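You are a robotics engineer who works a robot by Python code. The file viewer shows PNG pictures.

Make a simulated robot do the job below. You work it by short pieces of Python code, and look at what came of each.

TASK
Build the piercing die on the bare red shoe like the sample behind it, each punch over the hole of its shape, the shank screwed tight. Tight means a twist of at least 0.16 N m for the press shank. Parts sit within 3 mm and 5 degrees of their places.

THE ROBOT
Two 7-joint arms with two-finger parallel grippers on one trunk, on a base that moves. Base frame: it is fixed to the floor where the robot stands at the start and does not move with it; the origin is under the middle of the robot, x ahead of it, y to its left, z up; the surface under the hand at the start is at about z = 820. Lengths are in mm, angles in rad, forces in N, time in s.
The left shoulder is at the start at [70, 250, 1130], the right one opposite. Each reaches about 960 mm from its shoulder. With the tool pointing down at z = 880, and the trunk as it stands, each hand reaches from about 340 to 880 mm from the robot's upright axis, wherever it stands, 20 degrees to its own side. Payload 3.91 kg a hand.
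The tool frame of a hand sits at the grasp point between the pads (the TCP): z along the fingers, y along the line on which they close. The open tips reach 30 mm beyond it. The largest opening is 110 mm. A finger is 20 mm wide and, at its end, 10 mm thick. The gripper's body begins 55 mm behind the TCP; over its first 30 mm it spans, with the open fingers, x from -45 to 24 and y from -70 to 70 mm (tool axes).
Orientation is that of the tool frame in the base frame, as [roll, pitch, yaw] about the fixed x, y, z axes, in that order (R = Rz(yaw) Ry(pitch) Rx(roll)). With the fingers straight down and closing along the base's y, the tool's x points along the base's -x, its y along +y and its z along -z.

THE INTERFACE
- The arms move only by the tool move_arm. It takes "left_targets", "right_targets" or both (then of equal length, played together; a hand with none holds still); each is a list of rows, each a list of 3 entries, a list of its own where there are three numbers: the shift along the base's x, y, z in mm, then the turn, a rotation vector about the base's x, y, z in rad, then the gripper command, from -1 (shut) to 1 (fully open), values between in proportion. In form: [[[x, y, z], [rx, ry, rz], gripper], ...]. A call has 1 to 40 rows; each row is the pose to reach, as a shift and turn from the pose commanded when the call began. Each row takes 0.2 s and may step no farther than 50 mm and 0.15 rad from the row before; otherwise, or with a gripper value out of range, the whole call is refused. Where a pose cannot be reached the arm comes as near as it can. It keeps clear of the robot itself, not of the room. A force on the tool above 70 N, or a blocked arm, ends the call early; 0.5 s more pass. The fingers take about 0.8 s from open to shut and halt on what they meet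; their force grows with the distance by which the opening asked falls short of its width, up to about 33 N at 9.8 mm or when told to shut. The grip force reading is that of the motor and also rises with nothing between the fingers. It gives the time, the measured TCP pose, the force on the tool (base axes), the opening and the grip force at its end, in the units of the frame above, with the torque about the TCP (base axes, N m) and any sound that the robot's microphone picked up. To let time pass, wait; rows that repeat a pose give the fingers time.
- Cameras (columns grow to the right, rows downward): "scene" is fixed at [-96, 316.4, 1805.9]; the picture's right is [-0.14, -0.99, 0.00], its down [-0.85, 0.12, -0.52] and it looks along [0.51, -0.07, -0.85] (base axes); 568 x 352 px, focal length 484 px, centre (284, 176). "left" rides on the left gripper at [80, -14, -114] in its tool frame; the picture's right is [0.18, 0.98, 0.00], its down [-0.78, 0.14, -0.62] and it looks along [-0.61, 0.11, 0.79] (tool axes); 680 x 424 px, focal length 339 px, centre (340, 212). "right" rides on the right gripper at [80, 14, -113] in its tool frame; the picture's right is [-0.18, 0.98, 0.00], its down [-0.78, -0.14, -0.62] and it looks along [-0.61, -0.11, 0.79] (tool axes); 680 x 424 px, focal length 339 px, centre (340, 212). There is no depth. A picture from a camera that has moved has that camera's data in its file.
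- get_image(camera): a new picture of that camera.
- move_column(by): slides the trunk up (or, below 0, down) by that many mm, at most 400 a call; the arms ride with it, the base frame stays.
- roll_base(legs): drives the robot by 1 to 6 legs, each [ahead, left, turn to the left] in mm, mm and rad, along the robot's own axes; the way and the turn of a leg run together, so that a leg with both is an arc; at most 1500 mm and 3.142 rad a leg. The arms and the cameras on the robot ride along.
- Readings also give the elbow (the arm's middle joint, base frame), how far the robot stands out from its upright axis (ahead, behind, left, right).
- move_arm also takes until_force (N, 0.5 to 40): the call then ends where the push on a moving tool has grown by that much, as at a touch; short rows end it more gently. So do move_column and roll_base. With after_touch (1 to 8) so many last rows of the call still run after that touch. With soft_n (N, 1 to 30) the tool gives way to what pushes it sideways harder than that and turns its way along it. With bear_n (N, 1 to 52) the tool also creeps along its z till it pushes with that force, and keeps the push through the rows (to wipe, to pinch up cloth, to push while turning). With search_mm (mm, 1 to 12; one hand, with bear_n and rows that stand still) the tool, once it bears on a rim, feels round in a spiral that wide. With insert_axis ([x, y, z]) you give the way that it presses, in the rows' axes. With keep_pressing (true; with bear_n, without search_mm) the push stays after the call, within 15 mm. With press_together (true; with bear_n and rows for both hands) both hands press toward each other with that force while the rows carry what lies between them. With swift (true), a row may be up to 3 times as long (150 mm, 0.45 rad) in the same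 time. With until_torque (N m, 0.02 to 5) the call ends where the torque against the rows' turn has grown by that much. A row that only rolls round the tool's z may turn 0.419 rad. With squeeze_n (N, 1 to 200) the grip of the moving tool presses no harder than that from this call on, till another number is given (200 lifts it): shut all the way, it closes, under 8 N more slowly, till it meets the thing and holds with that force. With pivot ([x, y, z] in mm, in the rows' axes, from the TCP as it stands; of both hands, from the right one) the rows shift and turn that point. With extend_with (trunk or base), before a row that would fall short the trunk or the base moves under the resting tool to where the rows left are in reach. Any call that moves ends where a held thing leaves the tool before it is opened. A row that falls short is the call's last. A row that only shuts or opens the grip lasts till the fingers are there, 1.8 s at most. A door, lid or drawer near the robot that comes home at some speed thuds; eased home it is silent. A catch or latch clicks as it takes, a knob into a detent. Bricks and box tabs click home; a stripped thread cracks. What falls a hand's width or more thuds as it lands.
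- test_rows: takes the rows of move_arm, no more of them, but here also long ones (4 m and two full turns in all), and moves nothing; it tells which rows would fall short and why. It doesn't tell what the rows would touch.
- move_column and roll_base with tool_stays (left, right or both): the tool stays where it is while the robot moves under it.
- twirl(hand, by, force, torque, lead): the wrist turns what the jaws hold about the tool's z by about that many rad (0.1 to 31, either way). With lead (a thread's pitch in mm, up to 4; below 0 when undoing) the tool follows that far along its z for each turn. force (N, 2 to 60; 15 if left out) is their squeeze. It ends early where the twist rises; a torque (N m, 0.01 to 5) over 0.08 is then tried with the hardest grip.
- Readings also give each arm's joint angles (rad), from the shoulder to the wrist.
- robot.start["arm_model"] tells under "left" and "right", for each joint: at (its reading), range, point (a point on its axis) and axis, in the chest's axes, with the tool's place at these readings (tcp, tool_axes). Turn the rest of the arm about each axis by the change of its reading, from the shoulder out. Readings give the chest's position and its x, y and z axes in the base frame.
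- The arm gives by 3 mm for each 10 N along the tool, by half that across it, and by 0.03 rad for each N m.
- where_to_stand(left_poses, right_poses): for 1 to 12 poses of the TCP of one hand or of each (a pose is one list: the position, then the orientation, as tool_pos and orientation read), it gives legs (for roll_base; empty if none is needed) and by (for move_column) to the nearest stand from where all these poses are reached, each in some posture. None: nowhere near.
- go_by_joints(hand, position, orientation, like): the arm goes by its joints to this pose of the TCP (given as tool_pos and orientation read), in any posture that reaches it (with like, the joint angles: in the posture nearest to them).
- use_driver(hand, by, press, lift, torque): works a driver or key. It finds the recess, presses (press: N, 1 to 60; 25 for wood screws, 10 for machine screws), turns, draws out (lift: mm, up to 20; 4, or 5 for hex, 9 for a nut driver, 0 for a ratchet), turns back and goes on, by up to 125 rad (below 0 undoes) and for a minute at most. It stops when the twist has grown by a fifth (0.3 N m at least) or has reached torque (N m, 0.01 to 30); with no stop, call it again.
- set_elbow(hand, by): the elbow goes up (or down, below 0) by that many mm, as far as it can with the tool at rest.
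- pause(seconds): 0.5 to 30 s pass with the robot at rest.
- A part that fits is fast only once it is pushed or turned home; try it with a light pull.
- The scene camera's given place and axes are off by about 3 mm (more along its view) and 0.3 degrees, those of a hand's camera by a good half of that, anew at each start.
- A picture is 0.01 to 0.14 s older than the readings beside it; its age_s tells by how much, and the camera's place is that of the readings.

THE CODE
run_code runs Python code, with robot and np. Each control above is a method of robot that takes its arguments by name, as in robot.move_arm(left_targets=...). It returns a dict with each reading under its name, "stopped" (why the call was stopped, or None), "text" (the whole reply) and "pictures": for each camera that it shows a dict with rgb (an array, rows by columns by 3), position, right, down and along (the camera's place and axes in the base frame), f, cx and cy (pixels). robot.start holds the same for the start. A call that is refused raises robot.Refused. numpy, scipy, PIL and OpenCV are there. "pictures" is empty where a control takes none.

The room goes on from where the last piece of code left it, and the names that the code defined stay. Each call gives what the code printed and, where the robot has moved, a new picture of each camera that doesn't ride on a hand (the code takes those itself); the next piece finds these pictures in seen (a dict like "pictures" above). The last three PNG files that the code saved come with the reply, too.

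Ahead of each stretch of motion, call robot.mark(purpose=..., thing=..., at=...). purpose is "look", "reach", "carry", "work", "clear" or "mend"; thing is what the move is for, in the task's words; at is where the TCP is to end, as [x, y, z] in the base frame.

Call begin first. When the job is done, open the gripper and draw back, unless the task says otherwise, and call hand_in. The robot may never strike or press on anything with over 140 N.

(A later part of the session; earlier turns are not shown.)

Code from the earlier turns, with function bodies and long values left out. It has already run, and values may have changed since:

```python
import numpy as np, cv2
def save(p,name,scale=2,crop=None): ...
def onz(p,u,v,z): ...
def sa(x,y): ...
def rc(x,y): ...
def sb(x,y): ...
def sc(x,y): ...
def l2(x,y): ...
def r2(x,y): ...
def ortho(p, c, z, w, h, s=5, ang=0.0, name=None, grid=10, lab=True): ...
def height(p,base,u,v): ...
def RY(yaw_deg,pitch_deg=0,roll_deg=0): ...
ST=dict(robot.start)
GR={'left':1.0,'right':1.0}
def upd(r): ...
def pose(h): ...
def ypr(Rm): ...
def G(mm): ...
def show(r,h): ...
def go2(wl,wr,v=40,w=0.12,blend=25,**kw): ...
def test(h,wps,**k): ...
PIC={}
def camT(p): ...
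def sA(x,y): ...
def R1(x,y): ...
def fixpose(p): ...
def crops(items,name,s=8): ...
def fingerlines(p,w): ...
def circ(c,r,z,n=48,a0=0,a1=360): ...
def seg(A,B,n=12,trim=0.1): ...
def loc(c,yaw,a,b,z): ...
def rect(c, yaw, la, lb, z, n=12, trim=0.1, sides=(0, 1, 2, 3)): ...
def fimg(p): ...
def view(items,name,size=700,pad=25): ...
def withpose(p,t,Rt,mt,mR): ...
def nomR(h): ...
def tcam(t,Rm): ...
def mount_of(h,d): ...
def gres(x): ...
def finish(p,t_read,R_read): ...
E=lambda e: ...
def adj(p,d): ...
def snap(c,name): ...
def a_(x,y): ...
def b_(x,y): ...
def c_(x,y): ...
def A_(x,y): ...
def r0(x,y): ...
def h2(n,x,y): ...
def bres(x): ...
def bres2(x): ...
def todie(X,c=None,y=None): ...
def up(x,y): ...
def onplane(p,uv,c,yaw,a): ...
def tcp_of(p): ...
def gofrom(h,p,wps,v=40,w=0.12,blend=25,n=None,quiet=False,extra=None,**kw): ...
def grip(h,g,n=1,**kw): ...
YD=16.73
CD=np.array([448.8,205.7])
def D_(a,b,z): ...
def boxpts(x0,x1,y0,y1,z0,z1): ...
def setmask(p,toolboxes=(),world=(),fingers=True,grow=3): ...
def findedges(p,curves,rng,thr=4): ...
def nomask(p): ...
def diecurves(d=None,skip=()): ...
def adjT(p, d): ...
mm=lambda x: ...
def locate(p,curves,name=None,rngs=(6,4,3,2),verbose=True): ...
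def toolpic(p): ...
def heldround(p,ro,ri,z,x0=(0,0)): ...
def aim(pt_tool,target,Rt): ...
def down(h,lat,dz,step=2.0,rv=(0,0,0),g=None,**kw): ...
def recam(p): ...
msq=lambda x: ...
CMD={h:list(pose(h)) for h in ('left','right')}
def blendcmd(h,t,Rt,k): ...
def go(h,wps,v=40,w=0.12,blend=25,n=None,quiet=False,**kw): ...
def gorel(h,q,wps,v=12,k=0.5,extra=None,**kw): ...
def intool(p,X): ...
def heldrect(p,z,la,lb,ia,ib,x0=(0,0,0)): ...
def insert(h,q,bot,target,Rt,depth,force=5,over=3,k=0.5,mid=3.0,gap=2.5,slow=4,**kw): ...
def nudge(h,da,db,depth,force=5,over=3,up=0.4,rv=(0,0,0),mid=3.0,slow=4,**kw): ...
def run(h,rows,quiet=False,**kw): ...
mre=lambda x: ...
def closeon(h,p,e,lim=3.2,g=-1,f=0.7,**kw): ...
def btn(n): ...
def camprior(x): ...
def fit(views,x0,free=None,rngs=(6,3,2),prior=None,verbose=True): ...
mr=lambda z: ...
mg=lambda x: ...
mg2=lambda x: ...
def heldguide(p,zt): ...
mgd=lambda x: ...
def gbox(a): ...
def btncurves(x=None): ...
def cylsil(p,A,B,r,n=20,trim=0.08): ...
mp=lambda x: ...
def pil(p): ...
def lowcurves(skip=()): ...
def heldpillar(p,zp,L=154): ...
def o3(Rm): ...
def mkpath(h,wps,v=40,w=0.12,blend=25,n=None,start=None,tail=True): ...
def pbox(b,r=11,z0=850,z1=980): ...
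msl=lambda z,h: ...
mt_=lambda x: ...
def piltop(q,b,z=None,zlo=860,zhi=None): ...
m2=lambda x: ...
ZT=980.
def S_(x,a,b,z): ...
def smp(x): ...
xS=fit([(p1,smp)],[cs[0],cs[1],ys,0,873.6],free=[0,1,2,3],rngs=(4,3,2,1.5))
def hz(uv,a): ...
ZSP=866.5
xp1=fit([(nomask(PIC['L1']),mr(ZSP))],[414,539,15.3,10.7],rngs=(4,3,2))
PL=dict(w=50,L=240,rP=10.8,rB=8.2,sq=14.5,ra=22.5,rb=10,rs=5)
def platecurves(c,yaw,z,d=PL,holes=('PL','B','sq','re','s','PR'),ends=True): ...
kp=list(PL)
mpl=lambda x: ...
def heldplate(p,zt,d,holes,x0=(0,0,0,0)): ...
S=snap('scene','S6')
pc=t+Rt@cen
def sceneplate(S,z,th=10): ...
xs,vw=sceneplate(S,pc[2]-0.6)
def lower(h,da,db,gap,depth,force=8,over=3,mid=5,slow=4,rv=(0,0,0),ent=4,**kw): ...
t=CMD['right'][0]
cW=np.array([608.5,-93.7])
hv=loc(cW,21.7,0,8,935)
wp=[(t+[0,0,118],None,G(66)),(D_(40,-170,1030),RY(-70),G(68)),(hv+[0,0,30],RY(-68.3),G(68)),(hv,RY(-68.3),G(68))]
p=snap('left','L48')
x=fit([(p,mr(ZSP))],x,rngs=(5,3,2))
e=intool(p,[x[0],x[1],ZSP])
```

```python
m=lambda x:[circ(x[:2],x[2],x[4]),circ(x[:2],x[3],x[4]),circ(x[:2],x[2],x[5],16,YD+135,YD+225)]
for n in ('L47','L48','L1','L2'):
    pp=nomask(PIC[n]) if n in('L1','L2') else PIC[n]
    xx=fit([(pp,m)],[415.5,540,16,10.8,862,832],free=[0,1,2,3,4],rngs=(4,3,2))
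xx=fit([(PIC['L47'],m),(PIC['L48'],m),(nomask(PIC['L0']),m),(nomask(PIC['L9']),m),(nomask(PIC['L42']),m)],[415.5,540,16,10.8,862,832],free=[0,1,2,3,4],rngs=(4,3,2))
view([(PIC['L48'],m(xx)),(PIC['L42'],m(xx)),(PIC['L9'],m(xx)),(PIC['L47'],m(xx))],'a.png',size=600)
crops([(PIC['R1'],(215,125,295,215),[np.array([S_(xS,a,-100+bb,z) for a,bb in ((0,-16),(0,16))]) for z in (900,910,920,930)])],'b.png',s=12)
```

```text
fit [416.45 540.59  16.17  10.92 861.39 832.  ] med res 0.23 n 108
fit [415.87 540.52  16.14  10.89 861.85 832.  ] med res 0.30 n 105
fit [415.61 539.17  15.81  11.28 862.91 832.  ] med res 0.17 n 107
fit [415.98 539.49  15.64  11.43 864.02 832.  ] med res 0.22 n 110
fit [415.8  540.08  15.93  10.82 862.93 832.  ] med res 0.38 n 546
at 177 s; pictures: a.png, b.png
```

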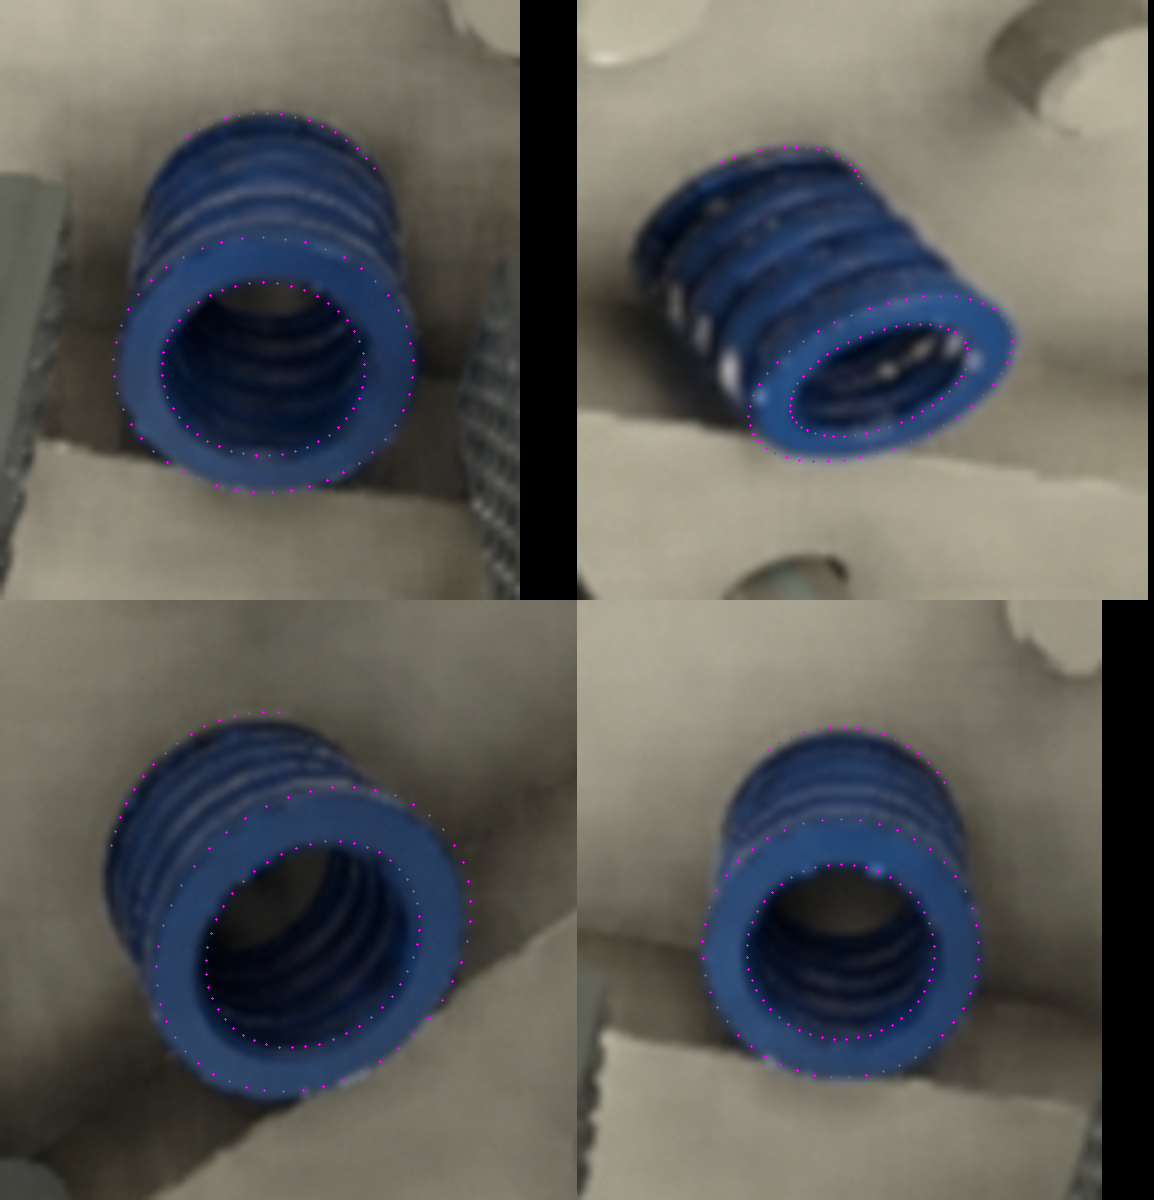

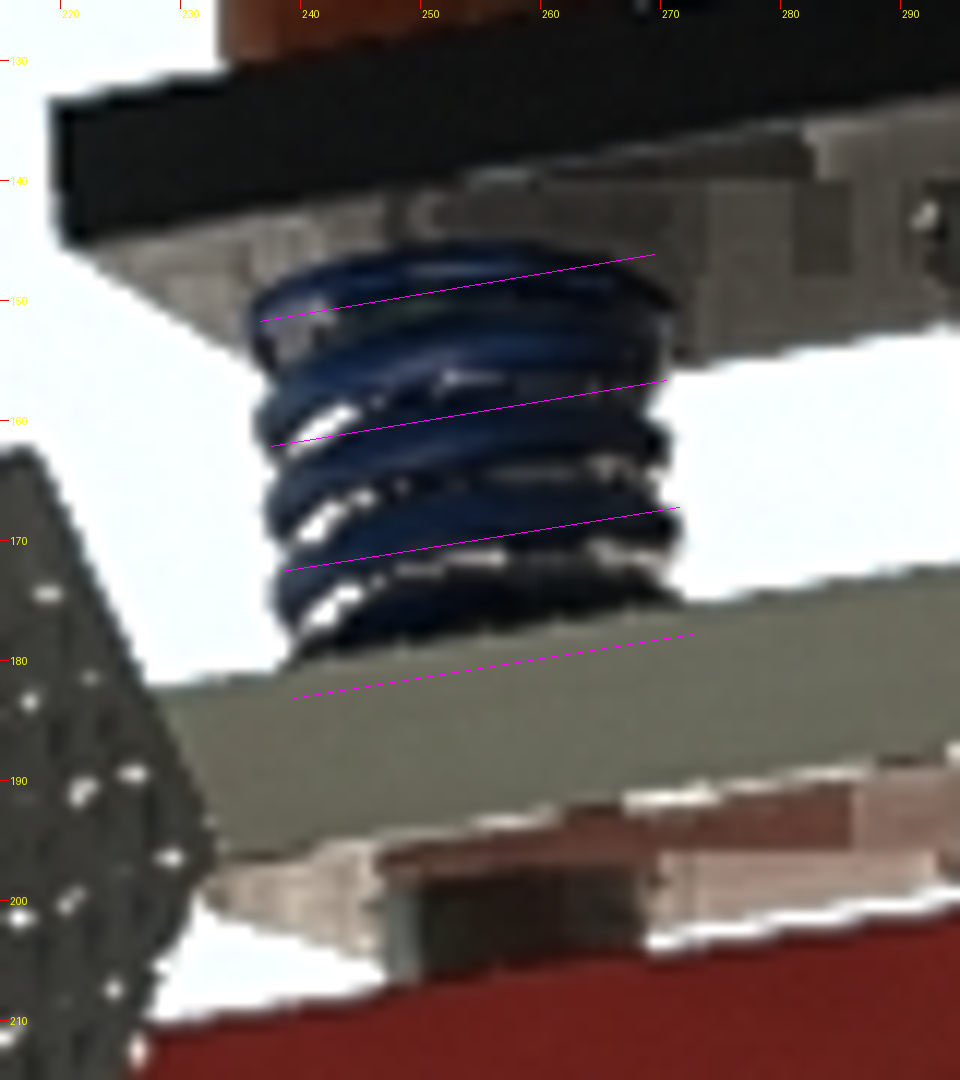

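```python
ZSP=862.8
p=PIC['L48'];x=fit([(p,mr(ZSP))],[415.8,540.3,16,10.8],rngs=(4,3,2));e=intool(p,[x[0],x[1],ZSP]);print(e)
d=(p['R']@[e[0],e[1],0])*0.7
r=run('left',[[[d[0],d[1],0],[0,0,0],-1]])
p=snap('left','L49');zt=intool(p,[x[0],x[1],ZSP])[2];print('top in tool',zt)
assert 27<ST['left_grip_width']<34
t=CMD['left'][0];tg=D_(0,100.3,ZT+12+31+zt)
wp=[(t+[0,0,60],None,-1),(D_(0,180,tg[2]+18),RY(YD),-1),(tg+[0,0,16],RY(YD),-1),(tg,RY(YD),-1)]
assert test('left',wp+[(D_(0,100,945),None,-1)])['text'].startswith('every')
robot.mark(purpose="carry",thing="blue spring",at=D_(0,100,949).tolist())
r=go('left',wp,blend=26)
p=snap('left','L50');xh,vw=heldround(p,16,10.8,zt)
def slab(z0,z1): return np.concatenate(rect(CD,YD,50,240,z0,2,0)+rect(CD,YD,50,240,z1,2,0))
setmask(p,[boxpts(-16,16,-16,16,zt,zt+31)],world=[gbox(32),gbox(-32),pbox(-100),pbox(100),slab(890,900),pbox(100,16,850,890),pbox(-100,16,850,890)])
q=locate(p,lowcurves(skip=('PL','PR')),'a.png')
f=q['tcp']+q['R']@[xh[0],0,zt+31];print('spring foot',todie(f,CD,YD))
```

```text
fit [415.93 540.66  15.69  11.48] med res 0.22 n 92
[-2.59 -0.12 18.1 ]
left t 177.9 pos [414.6 538.6 880.3] err [-1.42 -1.23  1.18] ypr [16.71 -0.23 -0.03] F [-2.7, -0.3, -1.2] T [0.0, 0.07, 0.04] w 30.6 gf 32.8
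top in tool 17.946690335138392
16 rows: every row is in reach
left t 180.8 pos [ 420.3  301.6 1041.7] err [ 0.37 -0.15  0.75] ypr [16.76  0.34  0.03] F [-1.1, -0.3, -0.4] T [-0.01, 0.01, -0.03] w 30.7 gf 32.8
fit [-0.57  0.04 16.65 10.18] med res 0.28 n 79
loc d [-0.93  0.53  0.18] [-0.    0.01 -0.01] tcp die [   0.19  101.14 1042.26] ypr [16.74  0.29  0.07]
spring foot [  1.01 101.19 993.32]
at 181 s; pictures: scene, a.png
```

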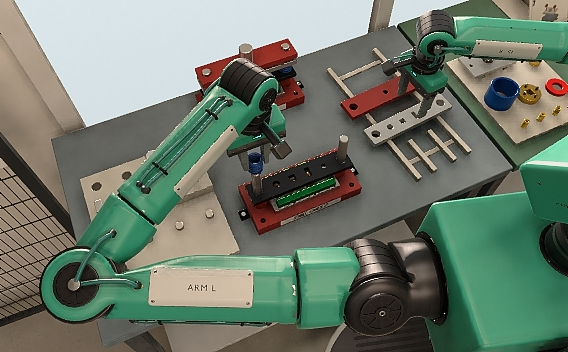

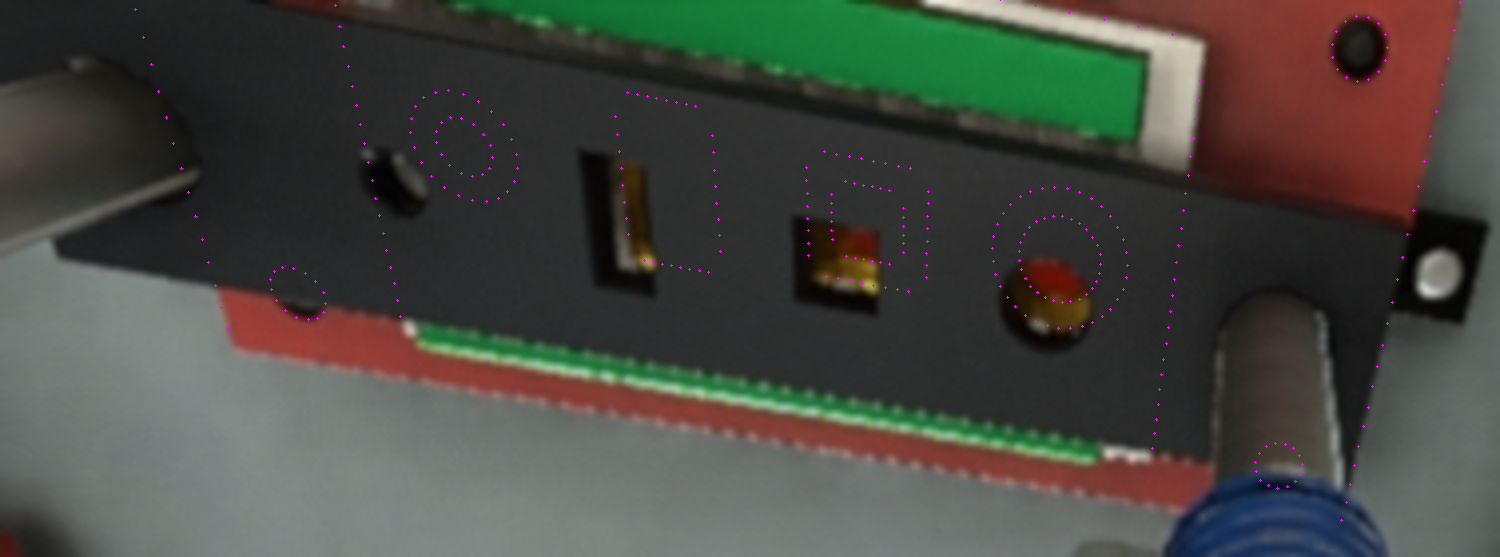

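```python
bot=np.array([xh[0],0,zt+31])
r,got=insert('left',q,bot,D_(0,100.2,ZT),RY(YD),79.7,k=0.7,force=6,over=3,mid=5,slow=6)
p=snap('left','L51');setmask(p,[boxpts(-16,16,-16,16,zt,zt+31)],world=[gbox(32),gbox(-32),pbox(-100),pbox(100),slab(890,900),pbox(100,16,850,890),pbox(-100,16,850,890)])
q=locate(p,lowcurves(skip=('PL','PR')));print('spring foot',todie(q['tcp']+q['R']@bot,CD,YD));save(p,'l.png',2)
```

```text
shift to entry [  0.14  -0.88 -12.54] turn [-0.07  0.06  0.01]
left t 186.5 pos [419.8 300.3 950.8] err [-0.28 -0.57  6.27] ypr [16.76  0.34  0.03] F [0.3, 0.2, 0.9] T [0.0, 0.05, 0.0] w 30.7 gf 32.8
   > stopped in row 26 (left hand): the force on the tool changed by as much as was asked; the commanded pose now lies on the row's line, as far along as the tool got
rows 26 went in about 78.4 of 79.7
loc d [ 0.01  0.94 -0.43] [ 0.02 -0.01 -0.06] tcp die [  0.07 100.24 950.  ] ypr [16.67  0.28  0.02]
spring foot [  0.87 100.25 901.06]
at 187 s; pictures: scene, l.png
```

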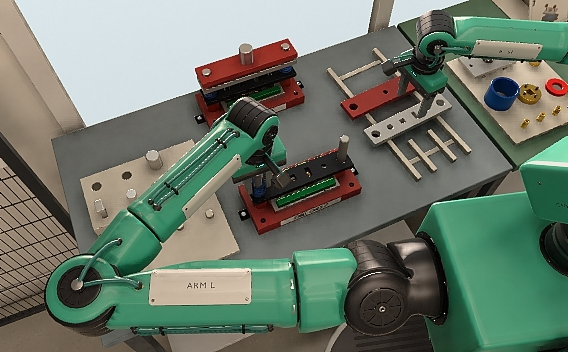

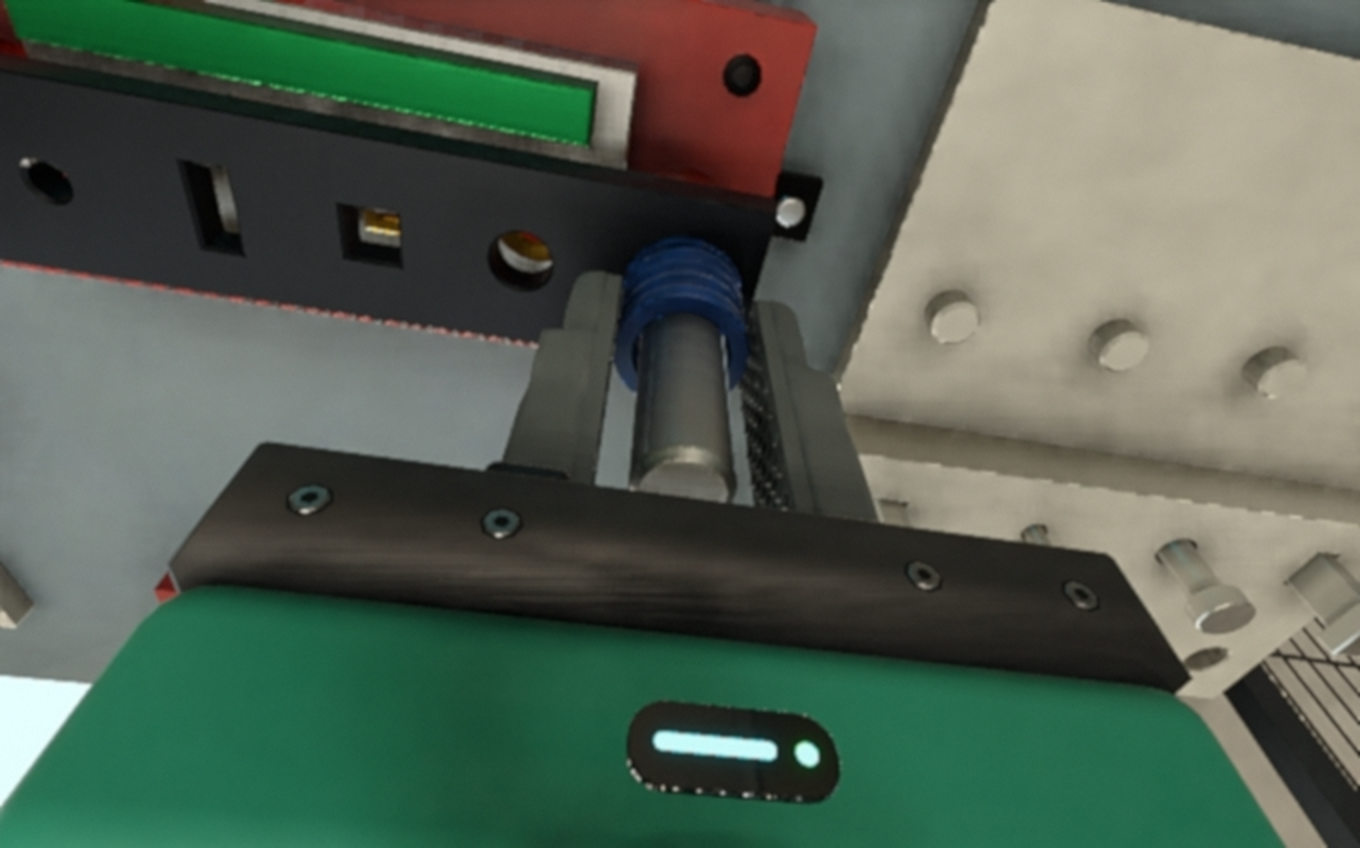

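```python
c1=np.array([283.6,589.1])
robot.mark(purpose="clear",thing="blue spring",at=pose('left')[0].tolist())
r=grip('left',G(42))
t=CMD['left'][0]
wp=[(t+[0,0,92],RY(YD),G(46)),((*c1,975),RY(YD),G(50)),((*c1,ZSP+18),RY(YD),G(50))]
assert test('left',wp,blend=24)['text'].startswith('every')
robot.mark(purpose="reach",thing="second blue spring",at=[*c1,ZSP+18])
r=go('left',wp,blend=24)
p=snap('left','L52');setmask(p)
x=fit([(p,mr(ZSP))],[*c1,16,10.9],rngs=(6,3,2));e=intool(p,[x[0],x[1],ZSP]);print(e)
view([(p,msl(ZSP,31)(x))],'a.png',size=900,pad=60)
```

```text
left t 187.2 pos [420.1 300.3 950.5] err [ 0.08 -0.45 -0.3 ] ypr [16.76  0.34 -0.09] F [0.4, 1.0, 0.0] T [0.0, 0.0, -0.02] w 41.8 gf 0.1
17 rows: every row is in reach
left t 191.1 pos [283.1 588.6 879.7] err [-0.5 -0.5 -1.1] ypr [16.42  0.11 -0.03] F [0.5, -0.5, -0.5] T [-0.01, -0.04, -0.01] w 50.2 gf 0.1
fit [281.26 589.96  15.98  10.58] med res 0.18 n 92
[ 1.73  1.22 17.35]
at 191 s; pictures: scene, a.png
```

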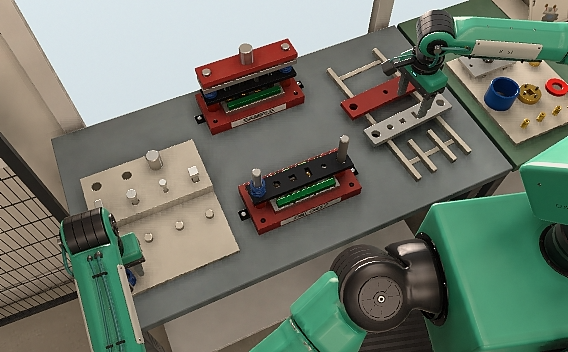

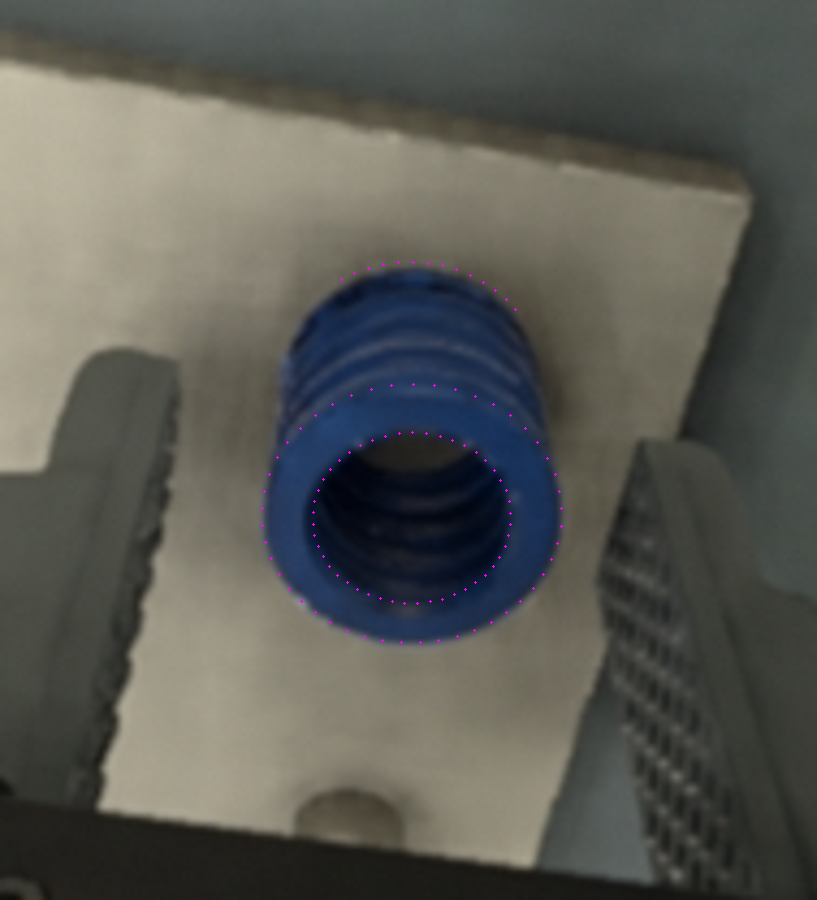

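```python
d=(p['R']@[e[0],e[1],0])*0.6
r=run('left',[[[d[0],d[1],0],[0,0,0],-1]])
p=snap('left','L53');zt=intool(p,[x[0],x[1],ZSP])[2];print('top in tool',zt)
assert 27<ST['left_grip_width']<34
t=CMD['left'][0];tg=D_(0,-100,ZT+12+31+zt)
wp=[(t+[0,0,55],None,-1),(D_(-40,200,tg[2]+20),RY(YD),-1),(tg+[0,0,20],RY(YD),-1),(tg,RY(YD),-1)]
assert test('left',wp+[(D_(0,-100,942),None,-1)])['text'].startswith('every')
robot.mark(purpose="carry",thing="second blue spring",at=D_(0,-100,949).tolist())
r=go('left',wp,blend=26)
p=snap('left','L54');xh,vw=heldround(p,16,10.8,zt)
W3=[gbox(32),gbox(-32),pbox(-100),pbox(100),slab(890,900),pbox(100,16,850,932),pbox(-100,16,850,890)]
setmask(p,[boxpts(-16,16,-16,16,zt,zt+31)],world=W3)
q=locate(p,lowcurves(skip=('PL','PR')),'a.png')
f=q['tcp']+q['R']@[xh[0],0,zt+31];print('spring foot',todie(f,CD,YD))
m=lambda x:cylsil(q,D_(0,-100+x[0],905),D_(0,-100+x[0],965),9.85,24,0.02)
fit([(nomask(q),m)],[0],rngs=(3,2))
```

```text
left t 192.0 pos [280.9 588.5 880. ] err [-1.48 -0.99 -0.77] ypr [16.42 -0.   -0.15] F [-0.4, 0.2, 0.3] T [-0.01, -0.01, 0.01] w 30.6 gf 32.4
top in tool 17.417572568391716
22 rows: every row is in reach
left t 196.5 pos [ 479.   109.3 1040. ] err [ 1.41 -0.63 -0.42] ypr [16.42 -0.   -0.15] F [0.0, 0.5, -0.4] T [-0.01, 0.0, -0.01] w 30.6 gf 33.0
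fit [ 0.35  0.   15.87 10.65] med res 0.22 n 79
loc d [-0.22  0.26  0.82] [0.04 0.01 0.01] tcp die [   0.84 -100.34 1040.66] ypr [16.49 -0.07 -0.09]
spring foot [   0.43 -100.41  992.24]
fit [-0.26] med res 0.18 n 48
at 196 s; pictures: scene, a.png
```

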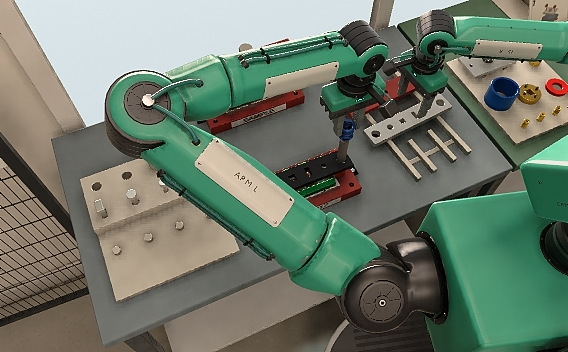

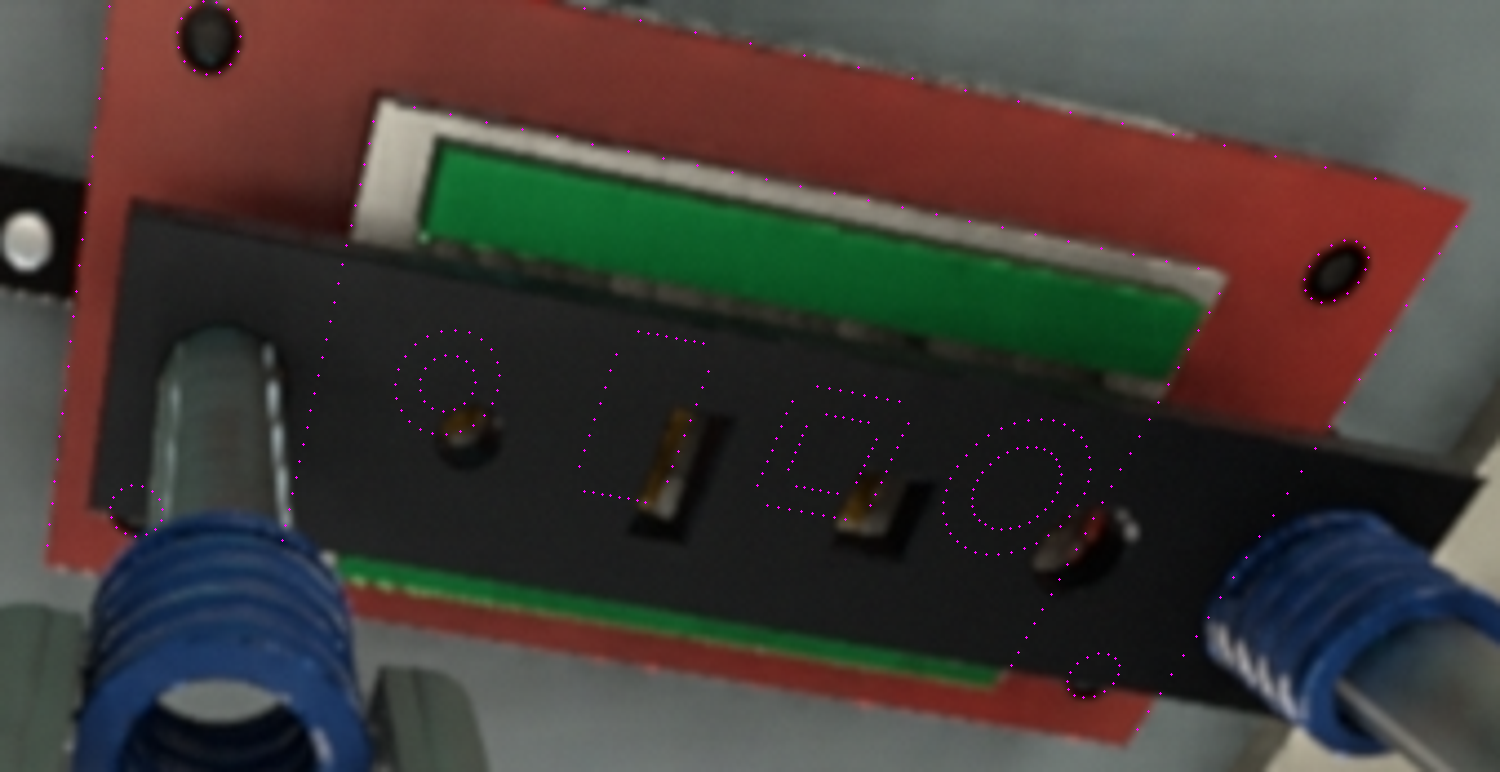

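```python
bot=np.array([xh[0],0,zt+31])
r,got=insert('left',q,bot,D_(0,-100.2,ZT),RY(YD),79.5,k=0.4,force=6,over=3,mid=5,slow=6)
p=snap('left','L55');setmask(p,[boxpts(-16,16,-16,16,zt,zt+31)],world=W3)
q=locate(p,lowcurves(skip=('PL','PR')));print('spring foot',todie(q['tcp']+q['R']@bot,CD,YD));save(p,'l.png',1.5)
ZPU=894.5
L0=nomask(PIC['L0']);c=onz(L0,800/2,254/2,ZPU)
mh=lambda x:rect(x[:2],x[2],x[3],x[4],ZPU,10,0.15)
xRe=fit([(L0,mh)],[c[0],c[1],17,27,14],rngs=(3,2,1.5))
c=onz(PIC['S0'],*c_(862,285)[1:],ZPU-0.6);xSq=fit([(PIC['S0'],mh)],[c[0],c[1],17,19,19],rngs=(1.5,1));print(c)
view([(L0,mh(xRe)),(PIC['S0'],mh(xSq))],'a.png',size=500)
```

```text
shift to entry [ -0.08  -0.14 -12.47] turn [ 0.06 -0.06  0.13]
left t 202.1 pos [479.1 109.4 949.8] err [ 1.55 -0.37  5.56] ypr [16.94  0.11  0.15] F [0.6, -0.6, 0.2] T [-0.04, -0.01, 0.01] w 30.6 gf 33.1
   > stopped in row 26 (left hand): the force on the tool changed by as much as was asked; the commanded pose now lies on the row's line, as far along as the tool got
rows 26 went in about 77.7 of 79.5
loc d [0.44 0.15 0.15] [0.05 0.02 0.01] tcp die [   1.47 -100.63  949.85] ypr [16.99  0.11  0.23]
spring foot [   1.21 -100.44  901.43]
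fit [436.24 640.72  17.16  26.94  15.06] med res 0.10 n 36
fit [495.29 438.73  16.6   21.07  18.31] med res 0.11 n 40
[495.78 438.73 893.9 ]
at 202 s; pictures: scene, l.png, a.png
```

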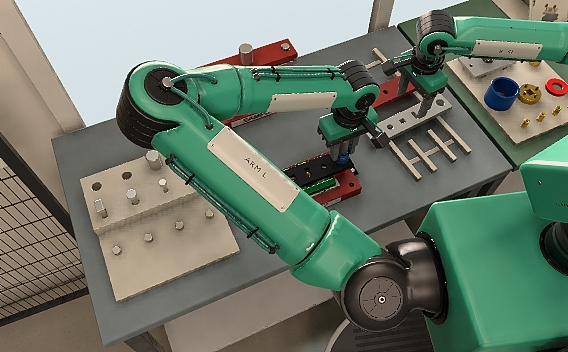

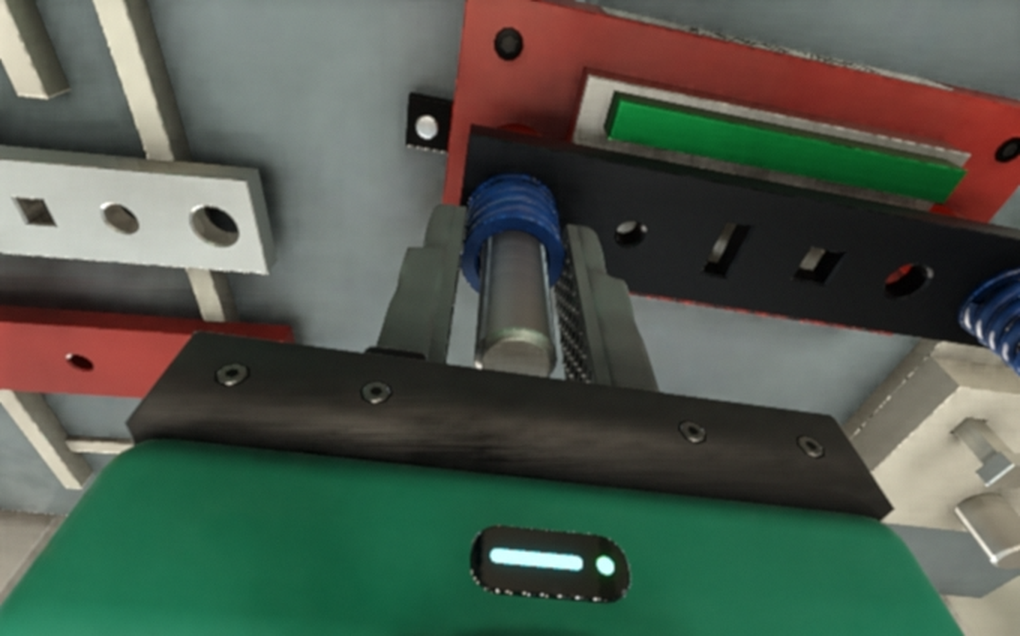

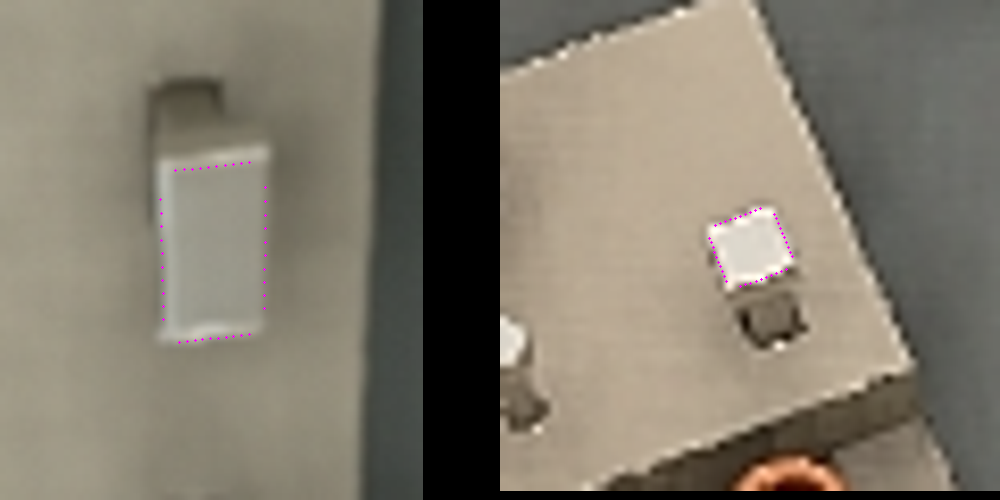

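```python
CMD['left'][0]+=np.array([0.5,-0.2,0])
robot.mark(purpose="clear",thing="second blue spring",at=pose('left')[0].tolist())
r=grip('left',G(42))
t=CMD['left'][0];c1=xRe[:2]
wp=[(t+[0,0,96],RY(YD),G(42)),(D_(0,150,1045),RY(YD),G(36)),((*c1,985),RY(YD),G(32)),((*c1,945),RY(YD),G(32))]
assert test('left',wp,blend=26)['text'].startswith('every')
robot.mark(purpose="reach",thing="oblong punch",at=[*c1,945])
r=go('left',wp,blend=26)
p=snap('right','R20');setmask(p)
xW=fit([(p,mpl)],[608.5,-93.7,21.7,849]+[PL[k] for k in kp],rngs=(5,3,2),prior=lambda x:np.array([(x[5]-240)*3]))
print(dict(zip(kp,np.round(xW[4:],2))))
view([(p,mpl(xW))],'a.png',size=1100)
```

```text
left t 202.7 pos [478.9 109.3 949.8] err [ 0.54 -0.2   0.  ] ypr [16.94 -0.    0.15] F [0.1, 0.4, 1.2] T [0.02, 0.02, 0.02] w 41.7 gf 0.1
21 rows: every row is in reach
left t 207.3 pos [435.9 640.  944.1] err [-0.34 -0.72 -0.9 ] ypr [16.99 -0.17 -0.15] F [-0.4, 0.0, 0.1] T [0.01, 0.04, 0.01] w 33.1 gf 0.1
fit [608.56 -93.09  21.91 849.18  49.77 240.    10.96   8.1   14.31  21.43  10.45   4.8 ] med res 0.22 n 225
{'w': np.float64(49.77), 'L': np.float64(240.0), 'rP': np.float64(10.96), 'rB': np.float64(8.1), 'sq': np.float64(14.31), 'ra': np.float64(21.43), 'rb': np.float64(10.45), 'rs': np.float64(4.8)}
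at 207 s; pictures: scene, a.png
```

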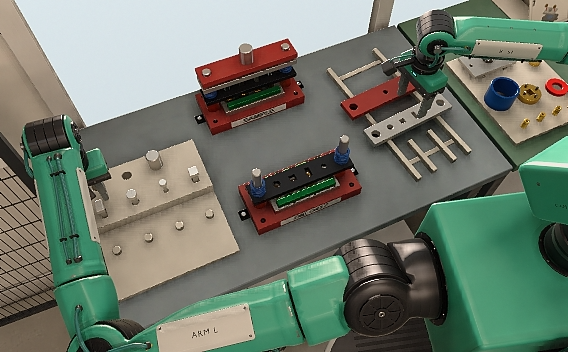

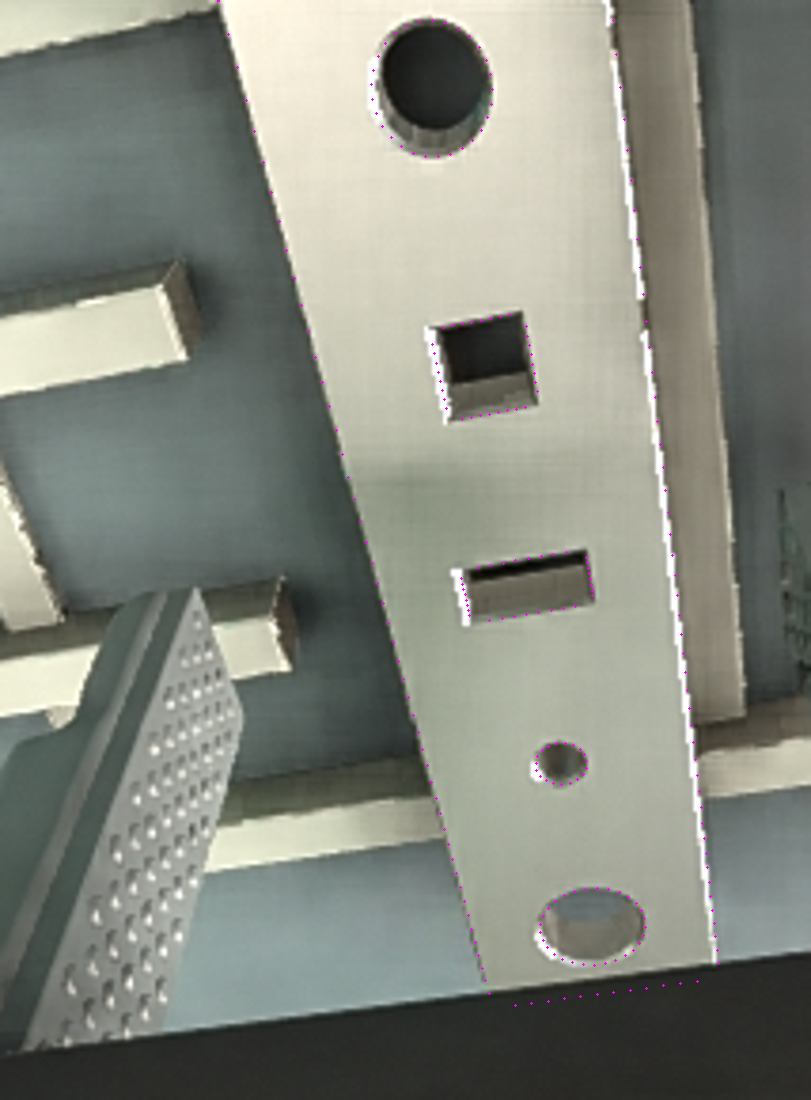

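```python
ZW=849.1;DW=dict(zip(kp,xW[4:]));cW=xW[:2];yW=xW[2]
robot.mark(purpose="reach",thing="silver punch holder plate",at=[*cW,ZW+18.5])
r=gorel('right',p,[((*cW,895),RY(yW-90),G(66)),((*cW,ZW+18.5),RY(yW-90),G(64))],v=22,k=0.5)
p=snap('right','R21');setmask(p)
x=fit([(p,mpl)],xW,free=[0,1,2],rngs=(5,3,2));e=intool(p,[x[0],x[1],x[3]]);print(e,ypr(p['R']))
assert abs(e[0])<4 and abs(e[1])<3 and fit.last[0]<0.5
d=(p['R']@[e[0],e[1],0])*0.7
r=run('right',[[[d[0],d[1],0],[0,0,0],-1]])
p=snap('right','R22');zt=(intool(p,[x[0],x[1],ZW])[2]+e[2])/2;print('top in tool',zt)
assert 46<ST['right_grip_width']<52
xh0,vw=heldplate(p,zt,DW,('B','sq','re'))
t=CMD['right'][0];tg=D_(-0.7,-xh0[0],ZT+12+12+zt)
wp=[(t+[0,0,60],None,-1),((560,-20,tg[2]+14),RY(-71),-1),(tg+[0,0,14],RY(YD-90),-1),(tg,RY(YD-90),-1)]
assert test('right',wp+[(D_(0,0,955),None,-1)],blend=26)['text'].startswith('every row')
robot.mark(purpose="carry",thing="silver punch holder plate",at=D_(0,0,964).tolist())
r=go('right',wp,v=35,blend=26)
p=snap('right','R23');xh,vw=heldplate(p,zt,DW,('B','sq','re'))
S=snap('scene','S7')
t,Rt=tcp_of(p);print(todie(p['t_read'],CD,YD),todie(p['t_cam'],CD,YD),'cmd',todie(CMD['right'][0],CD,YD),ypr(Rt))
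pc=t+Rt@[(xh[0]+xh0[0])/2,0,zt];print('plate top centre by hand',todie(pc,CD,YD))
xs,vw2=sceneplate(S,pc[2]-0.6,12)
q=dict(p);setmask(q,[boxpts(-120,120,-25,25,zt,zt+12)])
fit([(q,lambda x:[seg(D_(60+x[0],-20,850),D_(60+x[0],70,850),30)])],[0],rngs=(4,2))
view([vw2],'a.png',size=1300,pad=20)
```

```text
right t 208.7 pos [606.9 -93.7 867.1] err [-2.06 -0.01 -0.1 ] ypr [-68.04   0.06  -0.21] F [-0.2, 0.1, -0.5] T [-0.02, 0.04, 0.04] w 64.8 gf 0.1
fit [608.07 -93.54  21.94 849.18  49.77 240.    10.96   8.1   14.31  21.43  10.45   4.8 ] med res 0.25 n 147
[-0.56  0.87 18.22] [-67.97   0.04  -0.22]
right t 209.7 pos [606.9 -93.6 867.4] err [-2.71  0.22  0.2 ] ypr [-67.99  -0.34  -0.03] F [-1.4, 3.9, 0.0] T [0.0, -0.09, -0.07] w 49.8 gf 33.3
top in tool 18.562507680175848
fit [-0.96  0.45 -0.01 -0.24 18.61] med res 0.31 n 128
18 rows: every row is in reach
right t 213.6 pos [ 446.7  207.7 1021.8] err [-1.15  1.28 -0.76] ypr [-73.37  -0.     0.03] F [0.1, -0.2, -11.3] T [0.03, 0.02, 0.02] w 49.8 gf 33.2
fit [-0.77 -0.08  0.57 -0.06 18.77] med res 0.45 n 124
[  -1.44    2.52 1021.8 ] [  -1.      2.25 1021.88] cmd [  -0.72    1.01 1022.54] [-73.33  -0.08  -0.01]
plate top centre by hand [  -1.22    1.54 1003.28]
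fit [  -0.98    0.96   -0.01 1002.68] med res 0.12 n 70
fit [-0.39] med res 0.36 n 21
at 214 s; pictures: scene, a.png
```

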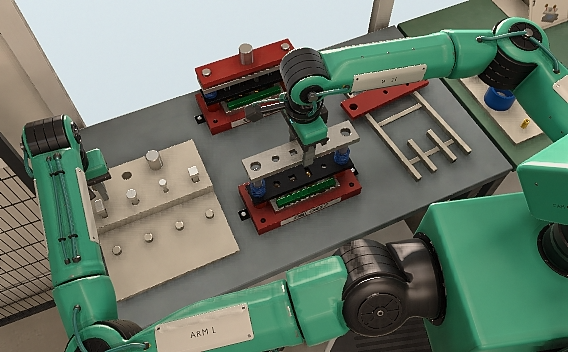

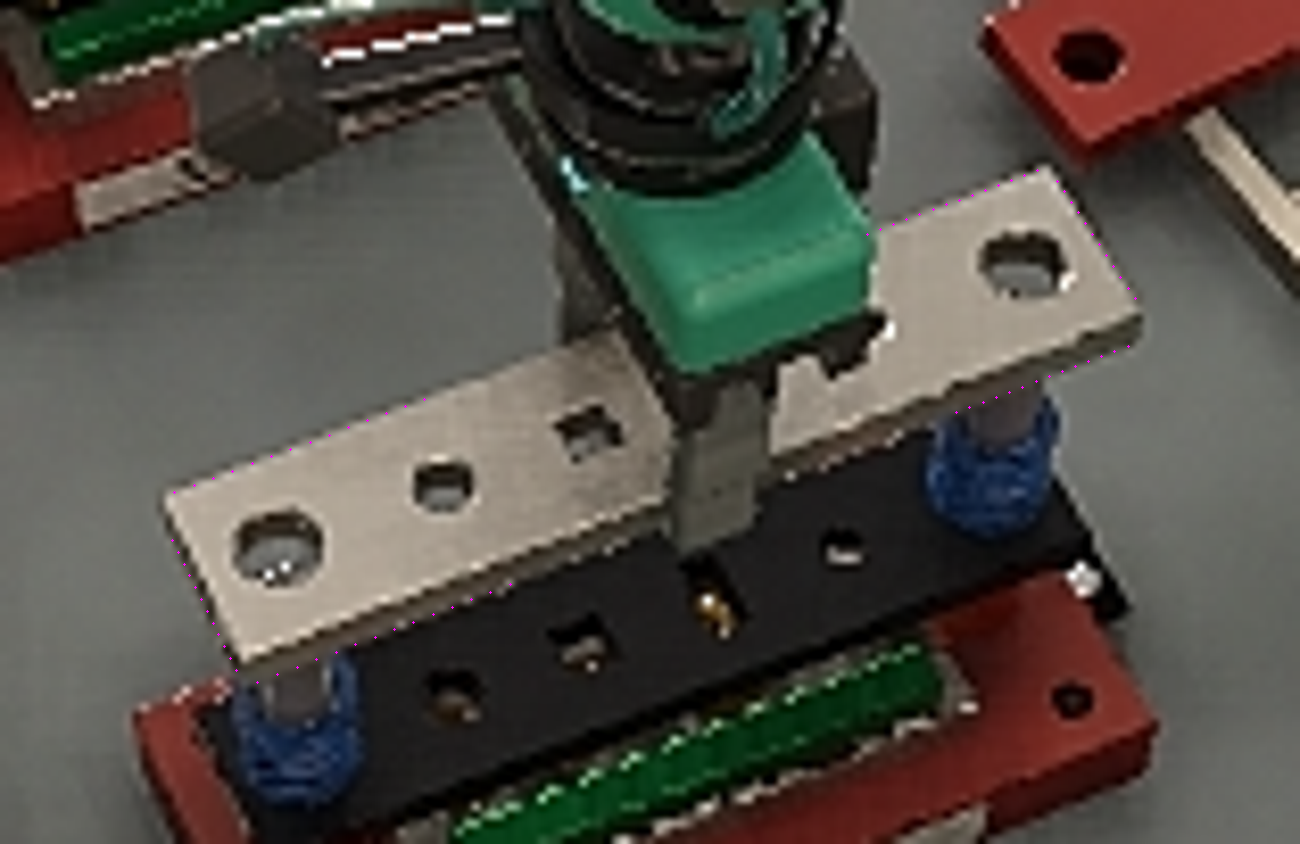

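```python
r,got=lower('right',0.8,-1.2,11.3,47.5,force=9,slow=6,over=4)
p=snap('right','R24');save(p,'r.png',1.5);print(p['t_read'],p['t_cam'],'plate top',p['tcp'][2]-zt)
```

```text
right t 218.1 pos [449.7 206.2 966.3] err [0.77 0.66 6.76] ypr [-73.37  -0.17  -0.03] F [0.1, -0.9, -9.0] T [0.13, 0.01, 0.01] w 49.8 gf 32.9
   > stopped in row 20 (right hand): the force on the tool changed by as much as was asked; the commanded pose now lies on the row's line, as far along as the tool got
rows 20 in by 44.2 of 47.5
[449.7 206.2 966.3] [449.37 205.82 966.4 ] plate top 947.7867158846636
at 218 s; pictures: scene, r.png
```

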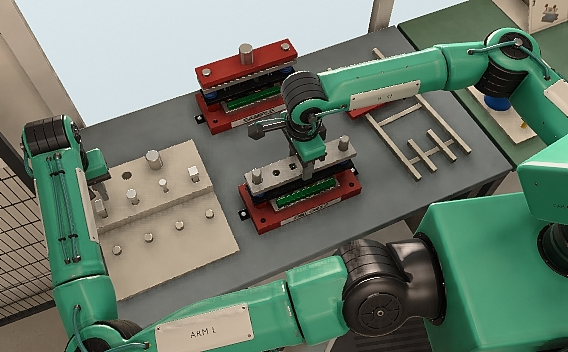

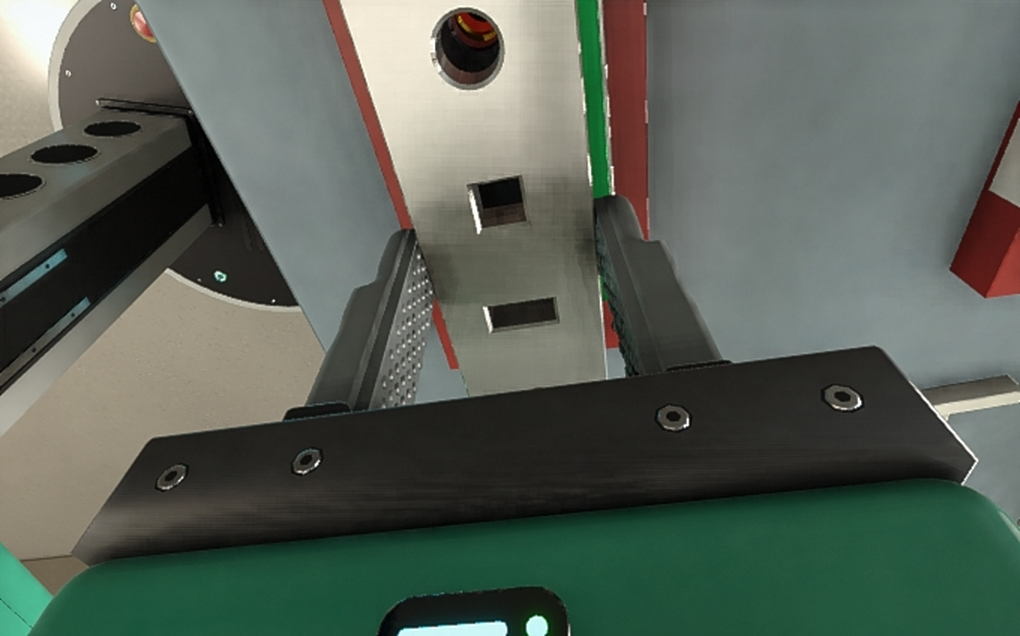

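```python
robot.mark(purpose="clear",thing="silver punch holder plate",at=pose('right')[0].tolist())
r=grip('right',G(62))
t=CMD['right'][0];cR=np.array([700.0,-57.5]);hv=loc(cR,21.7,0,8,935)
wp=[(t+[0,0,72],None,G(66)),(D_(70,-160,1032),RY(-70),G(68)),(hv+[0,0,30],RY(-68.3),G(68)),(hv,RY(-68.3),G(68))]
assert test('right',wp+[((*cR,862),None,None)])['text'].startswith('every')
robot.mark(purpose="reach",thing="red top plate",at=hv.tolist())
r=go('right',wp,blend=24)
S=snap('scene','S8')
def splate(S,C,Y,z0):
    m=lambda x:platecurves(loc(C,Y,x[0],x[1],0),Y+x[2],x[3],DW,('PL','PR')[:0]+('B','sq','re','s'))[:1]+rect(loc(C,Y,x[0],x[1],0),Y+x[2],50,240,x[3],30,0.05,sides=(1,2,3))
    return fit([(S,m)],[0,0,0,z0],free=[1,2,3],rngs=(2,1.5,1)),m
xx,m=splate(S,CD,YD,946)
p=snap('left','L56');setmask(p)
x=fit([(p,mh)],xRe,rngs=(4,2,1.5));print(intool(p,[x[0],x[1],ZPU]))
view([(p,mh(x)),(S,m(xx))],'a.png',size=850,pad=50)
```

```text
right t 218.7 pos [447.7 205.4 966.7] err [-1.38 -0.27  0.4 ] ypr [-73.37  -0.06  -0.15] F [0.4, -0.1, 0.3] T [0.01, -0.05, 0.02] w 61.7 gf 0.1
18 rows: every row is in reach
right t 222.4 pos [696.6 -48.9 932.8] err [-0.44  1.17 -2.2 ] ypr [-68.45  -0.    -0.09] F [0.8, 0.3, 0.1] T [0.01, 0.0, -0.04] w 67.8 gf 0.0
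fit [  0.     0.4   -0.16 947.26] med res 0.18 n 146
fit [435.05 639.47  17.64  27.1   15.15] med res 0.09 n 40
[ 0.7  -0.45 50.45]
at 222 s; pictures: scene, a.png
```

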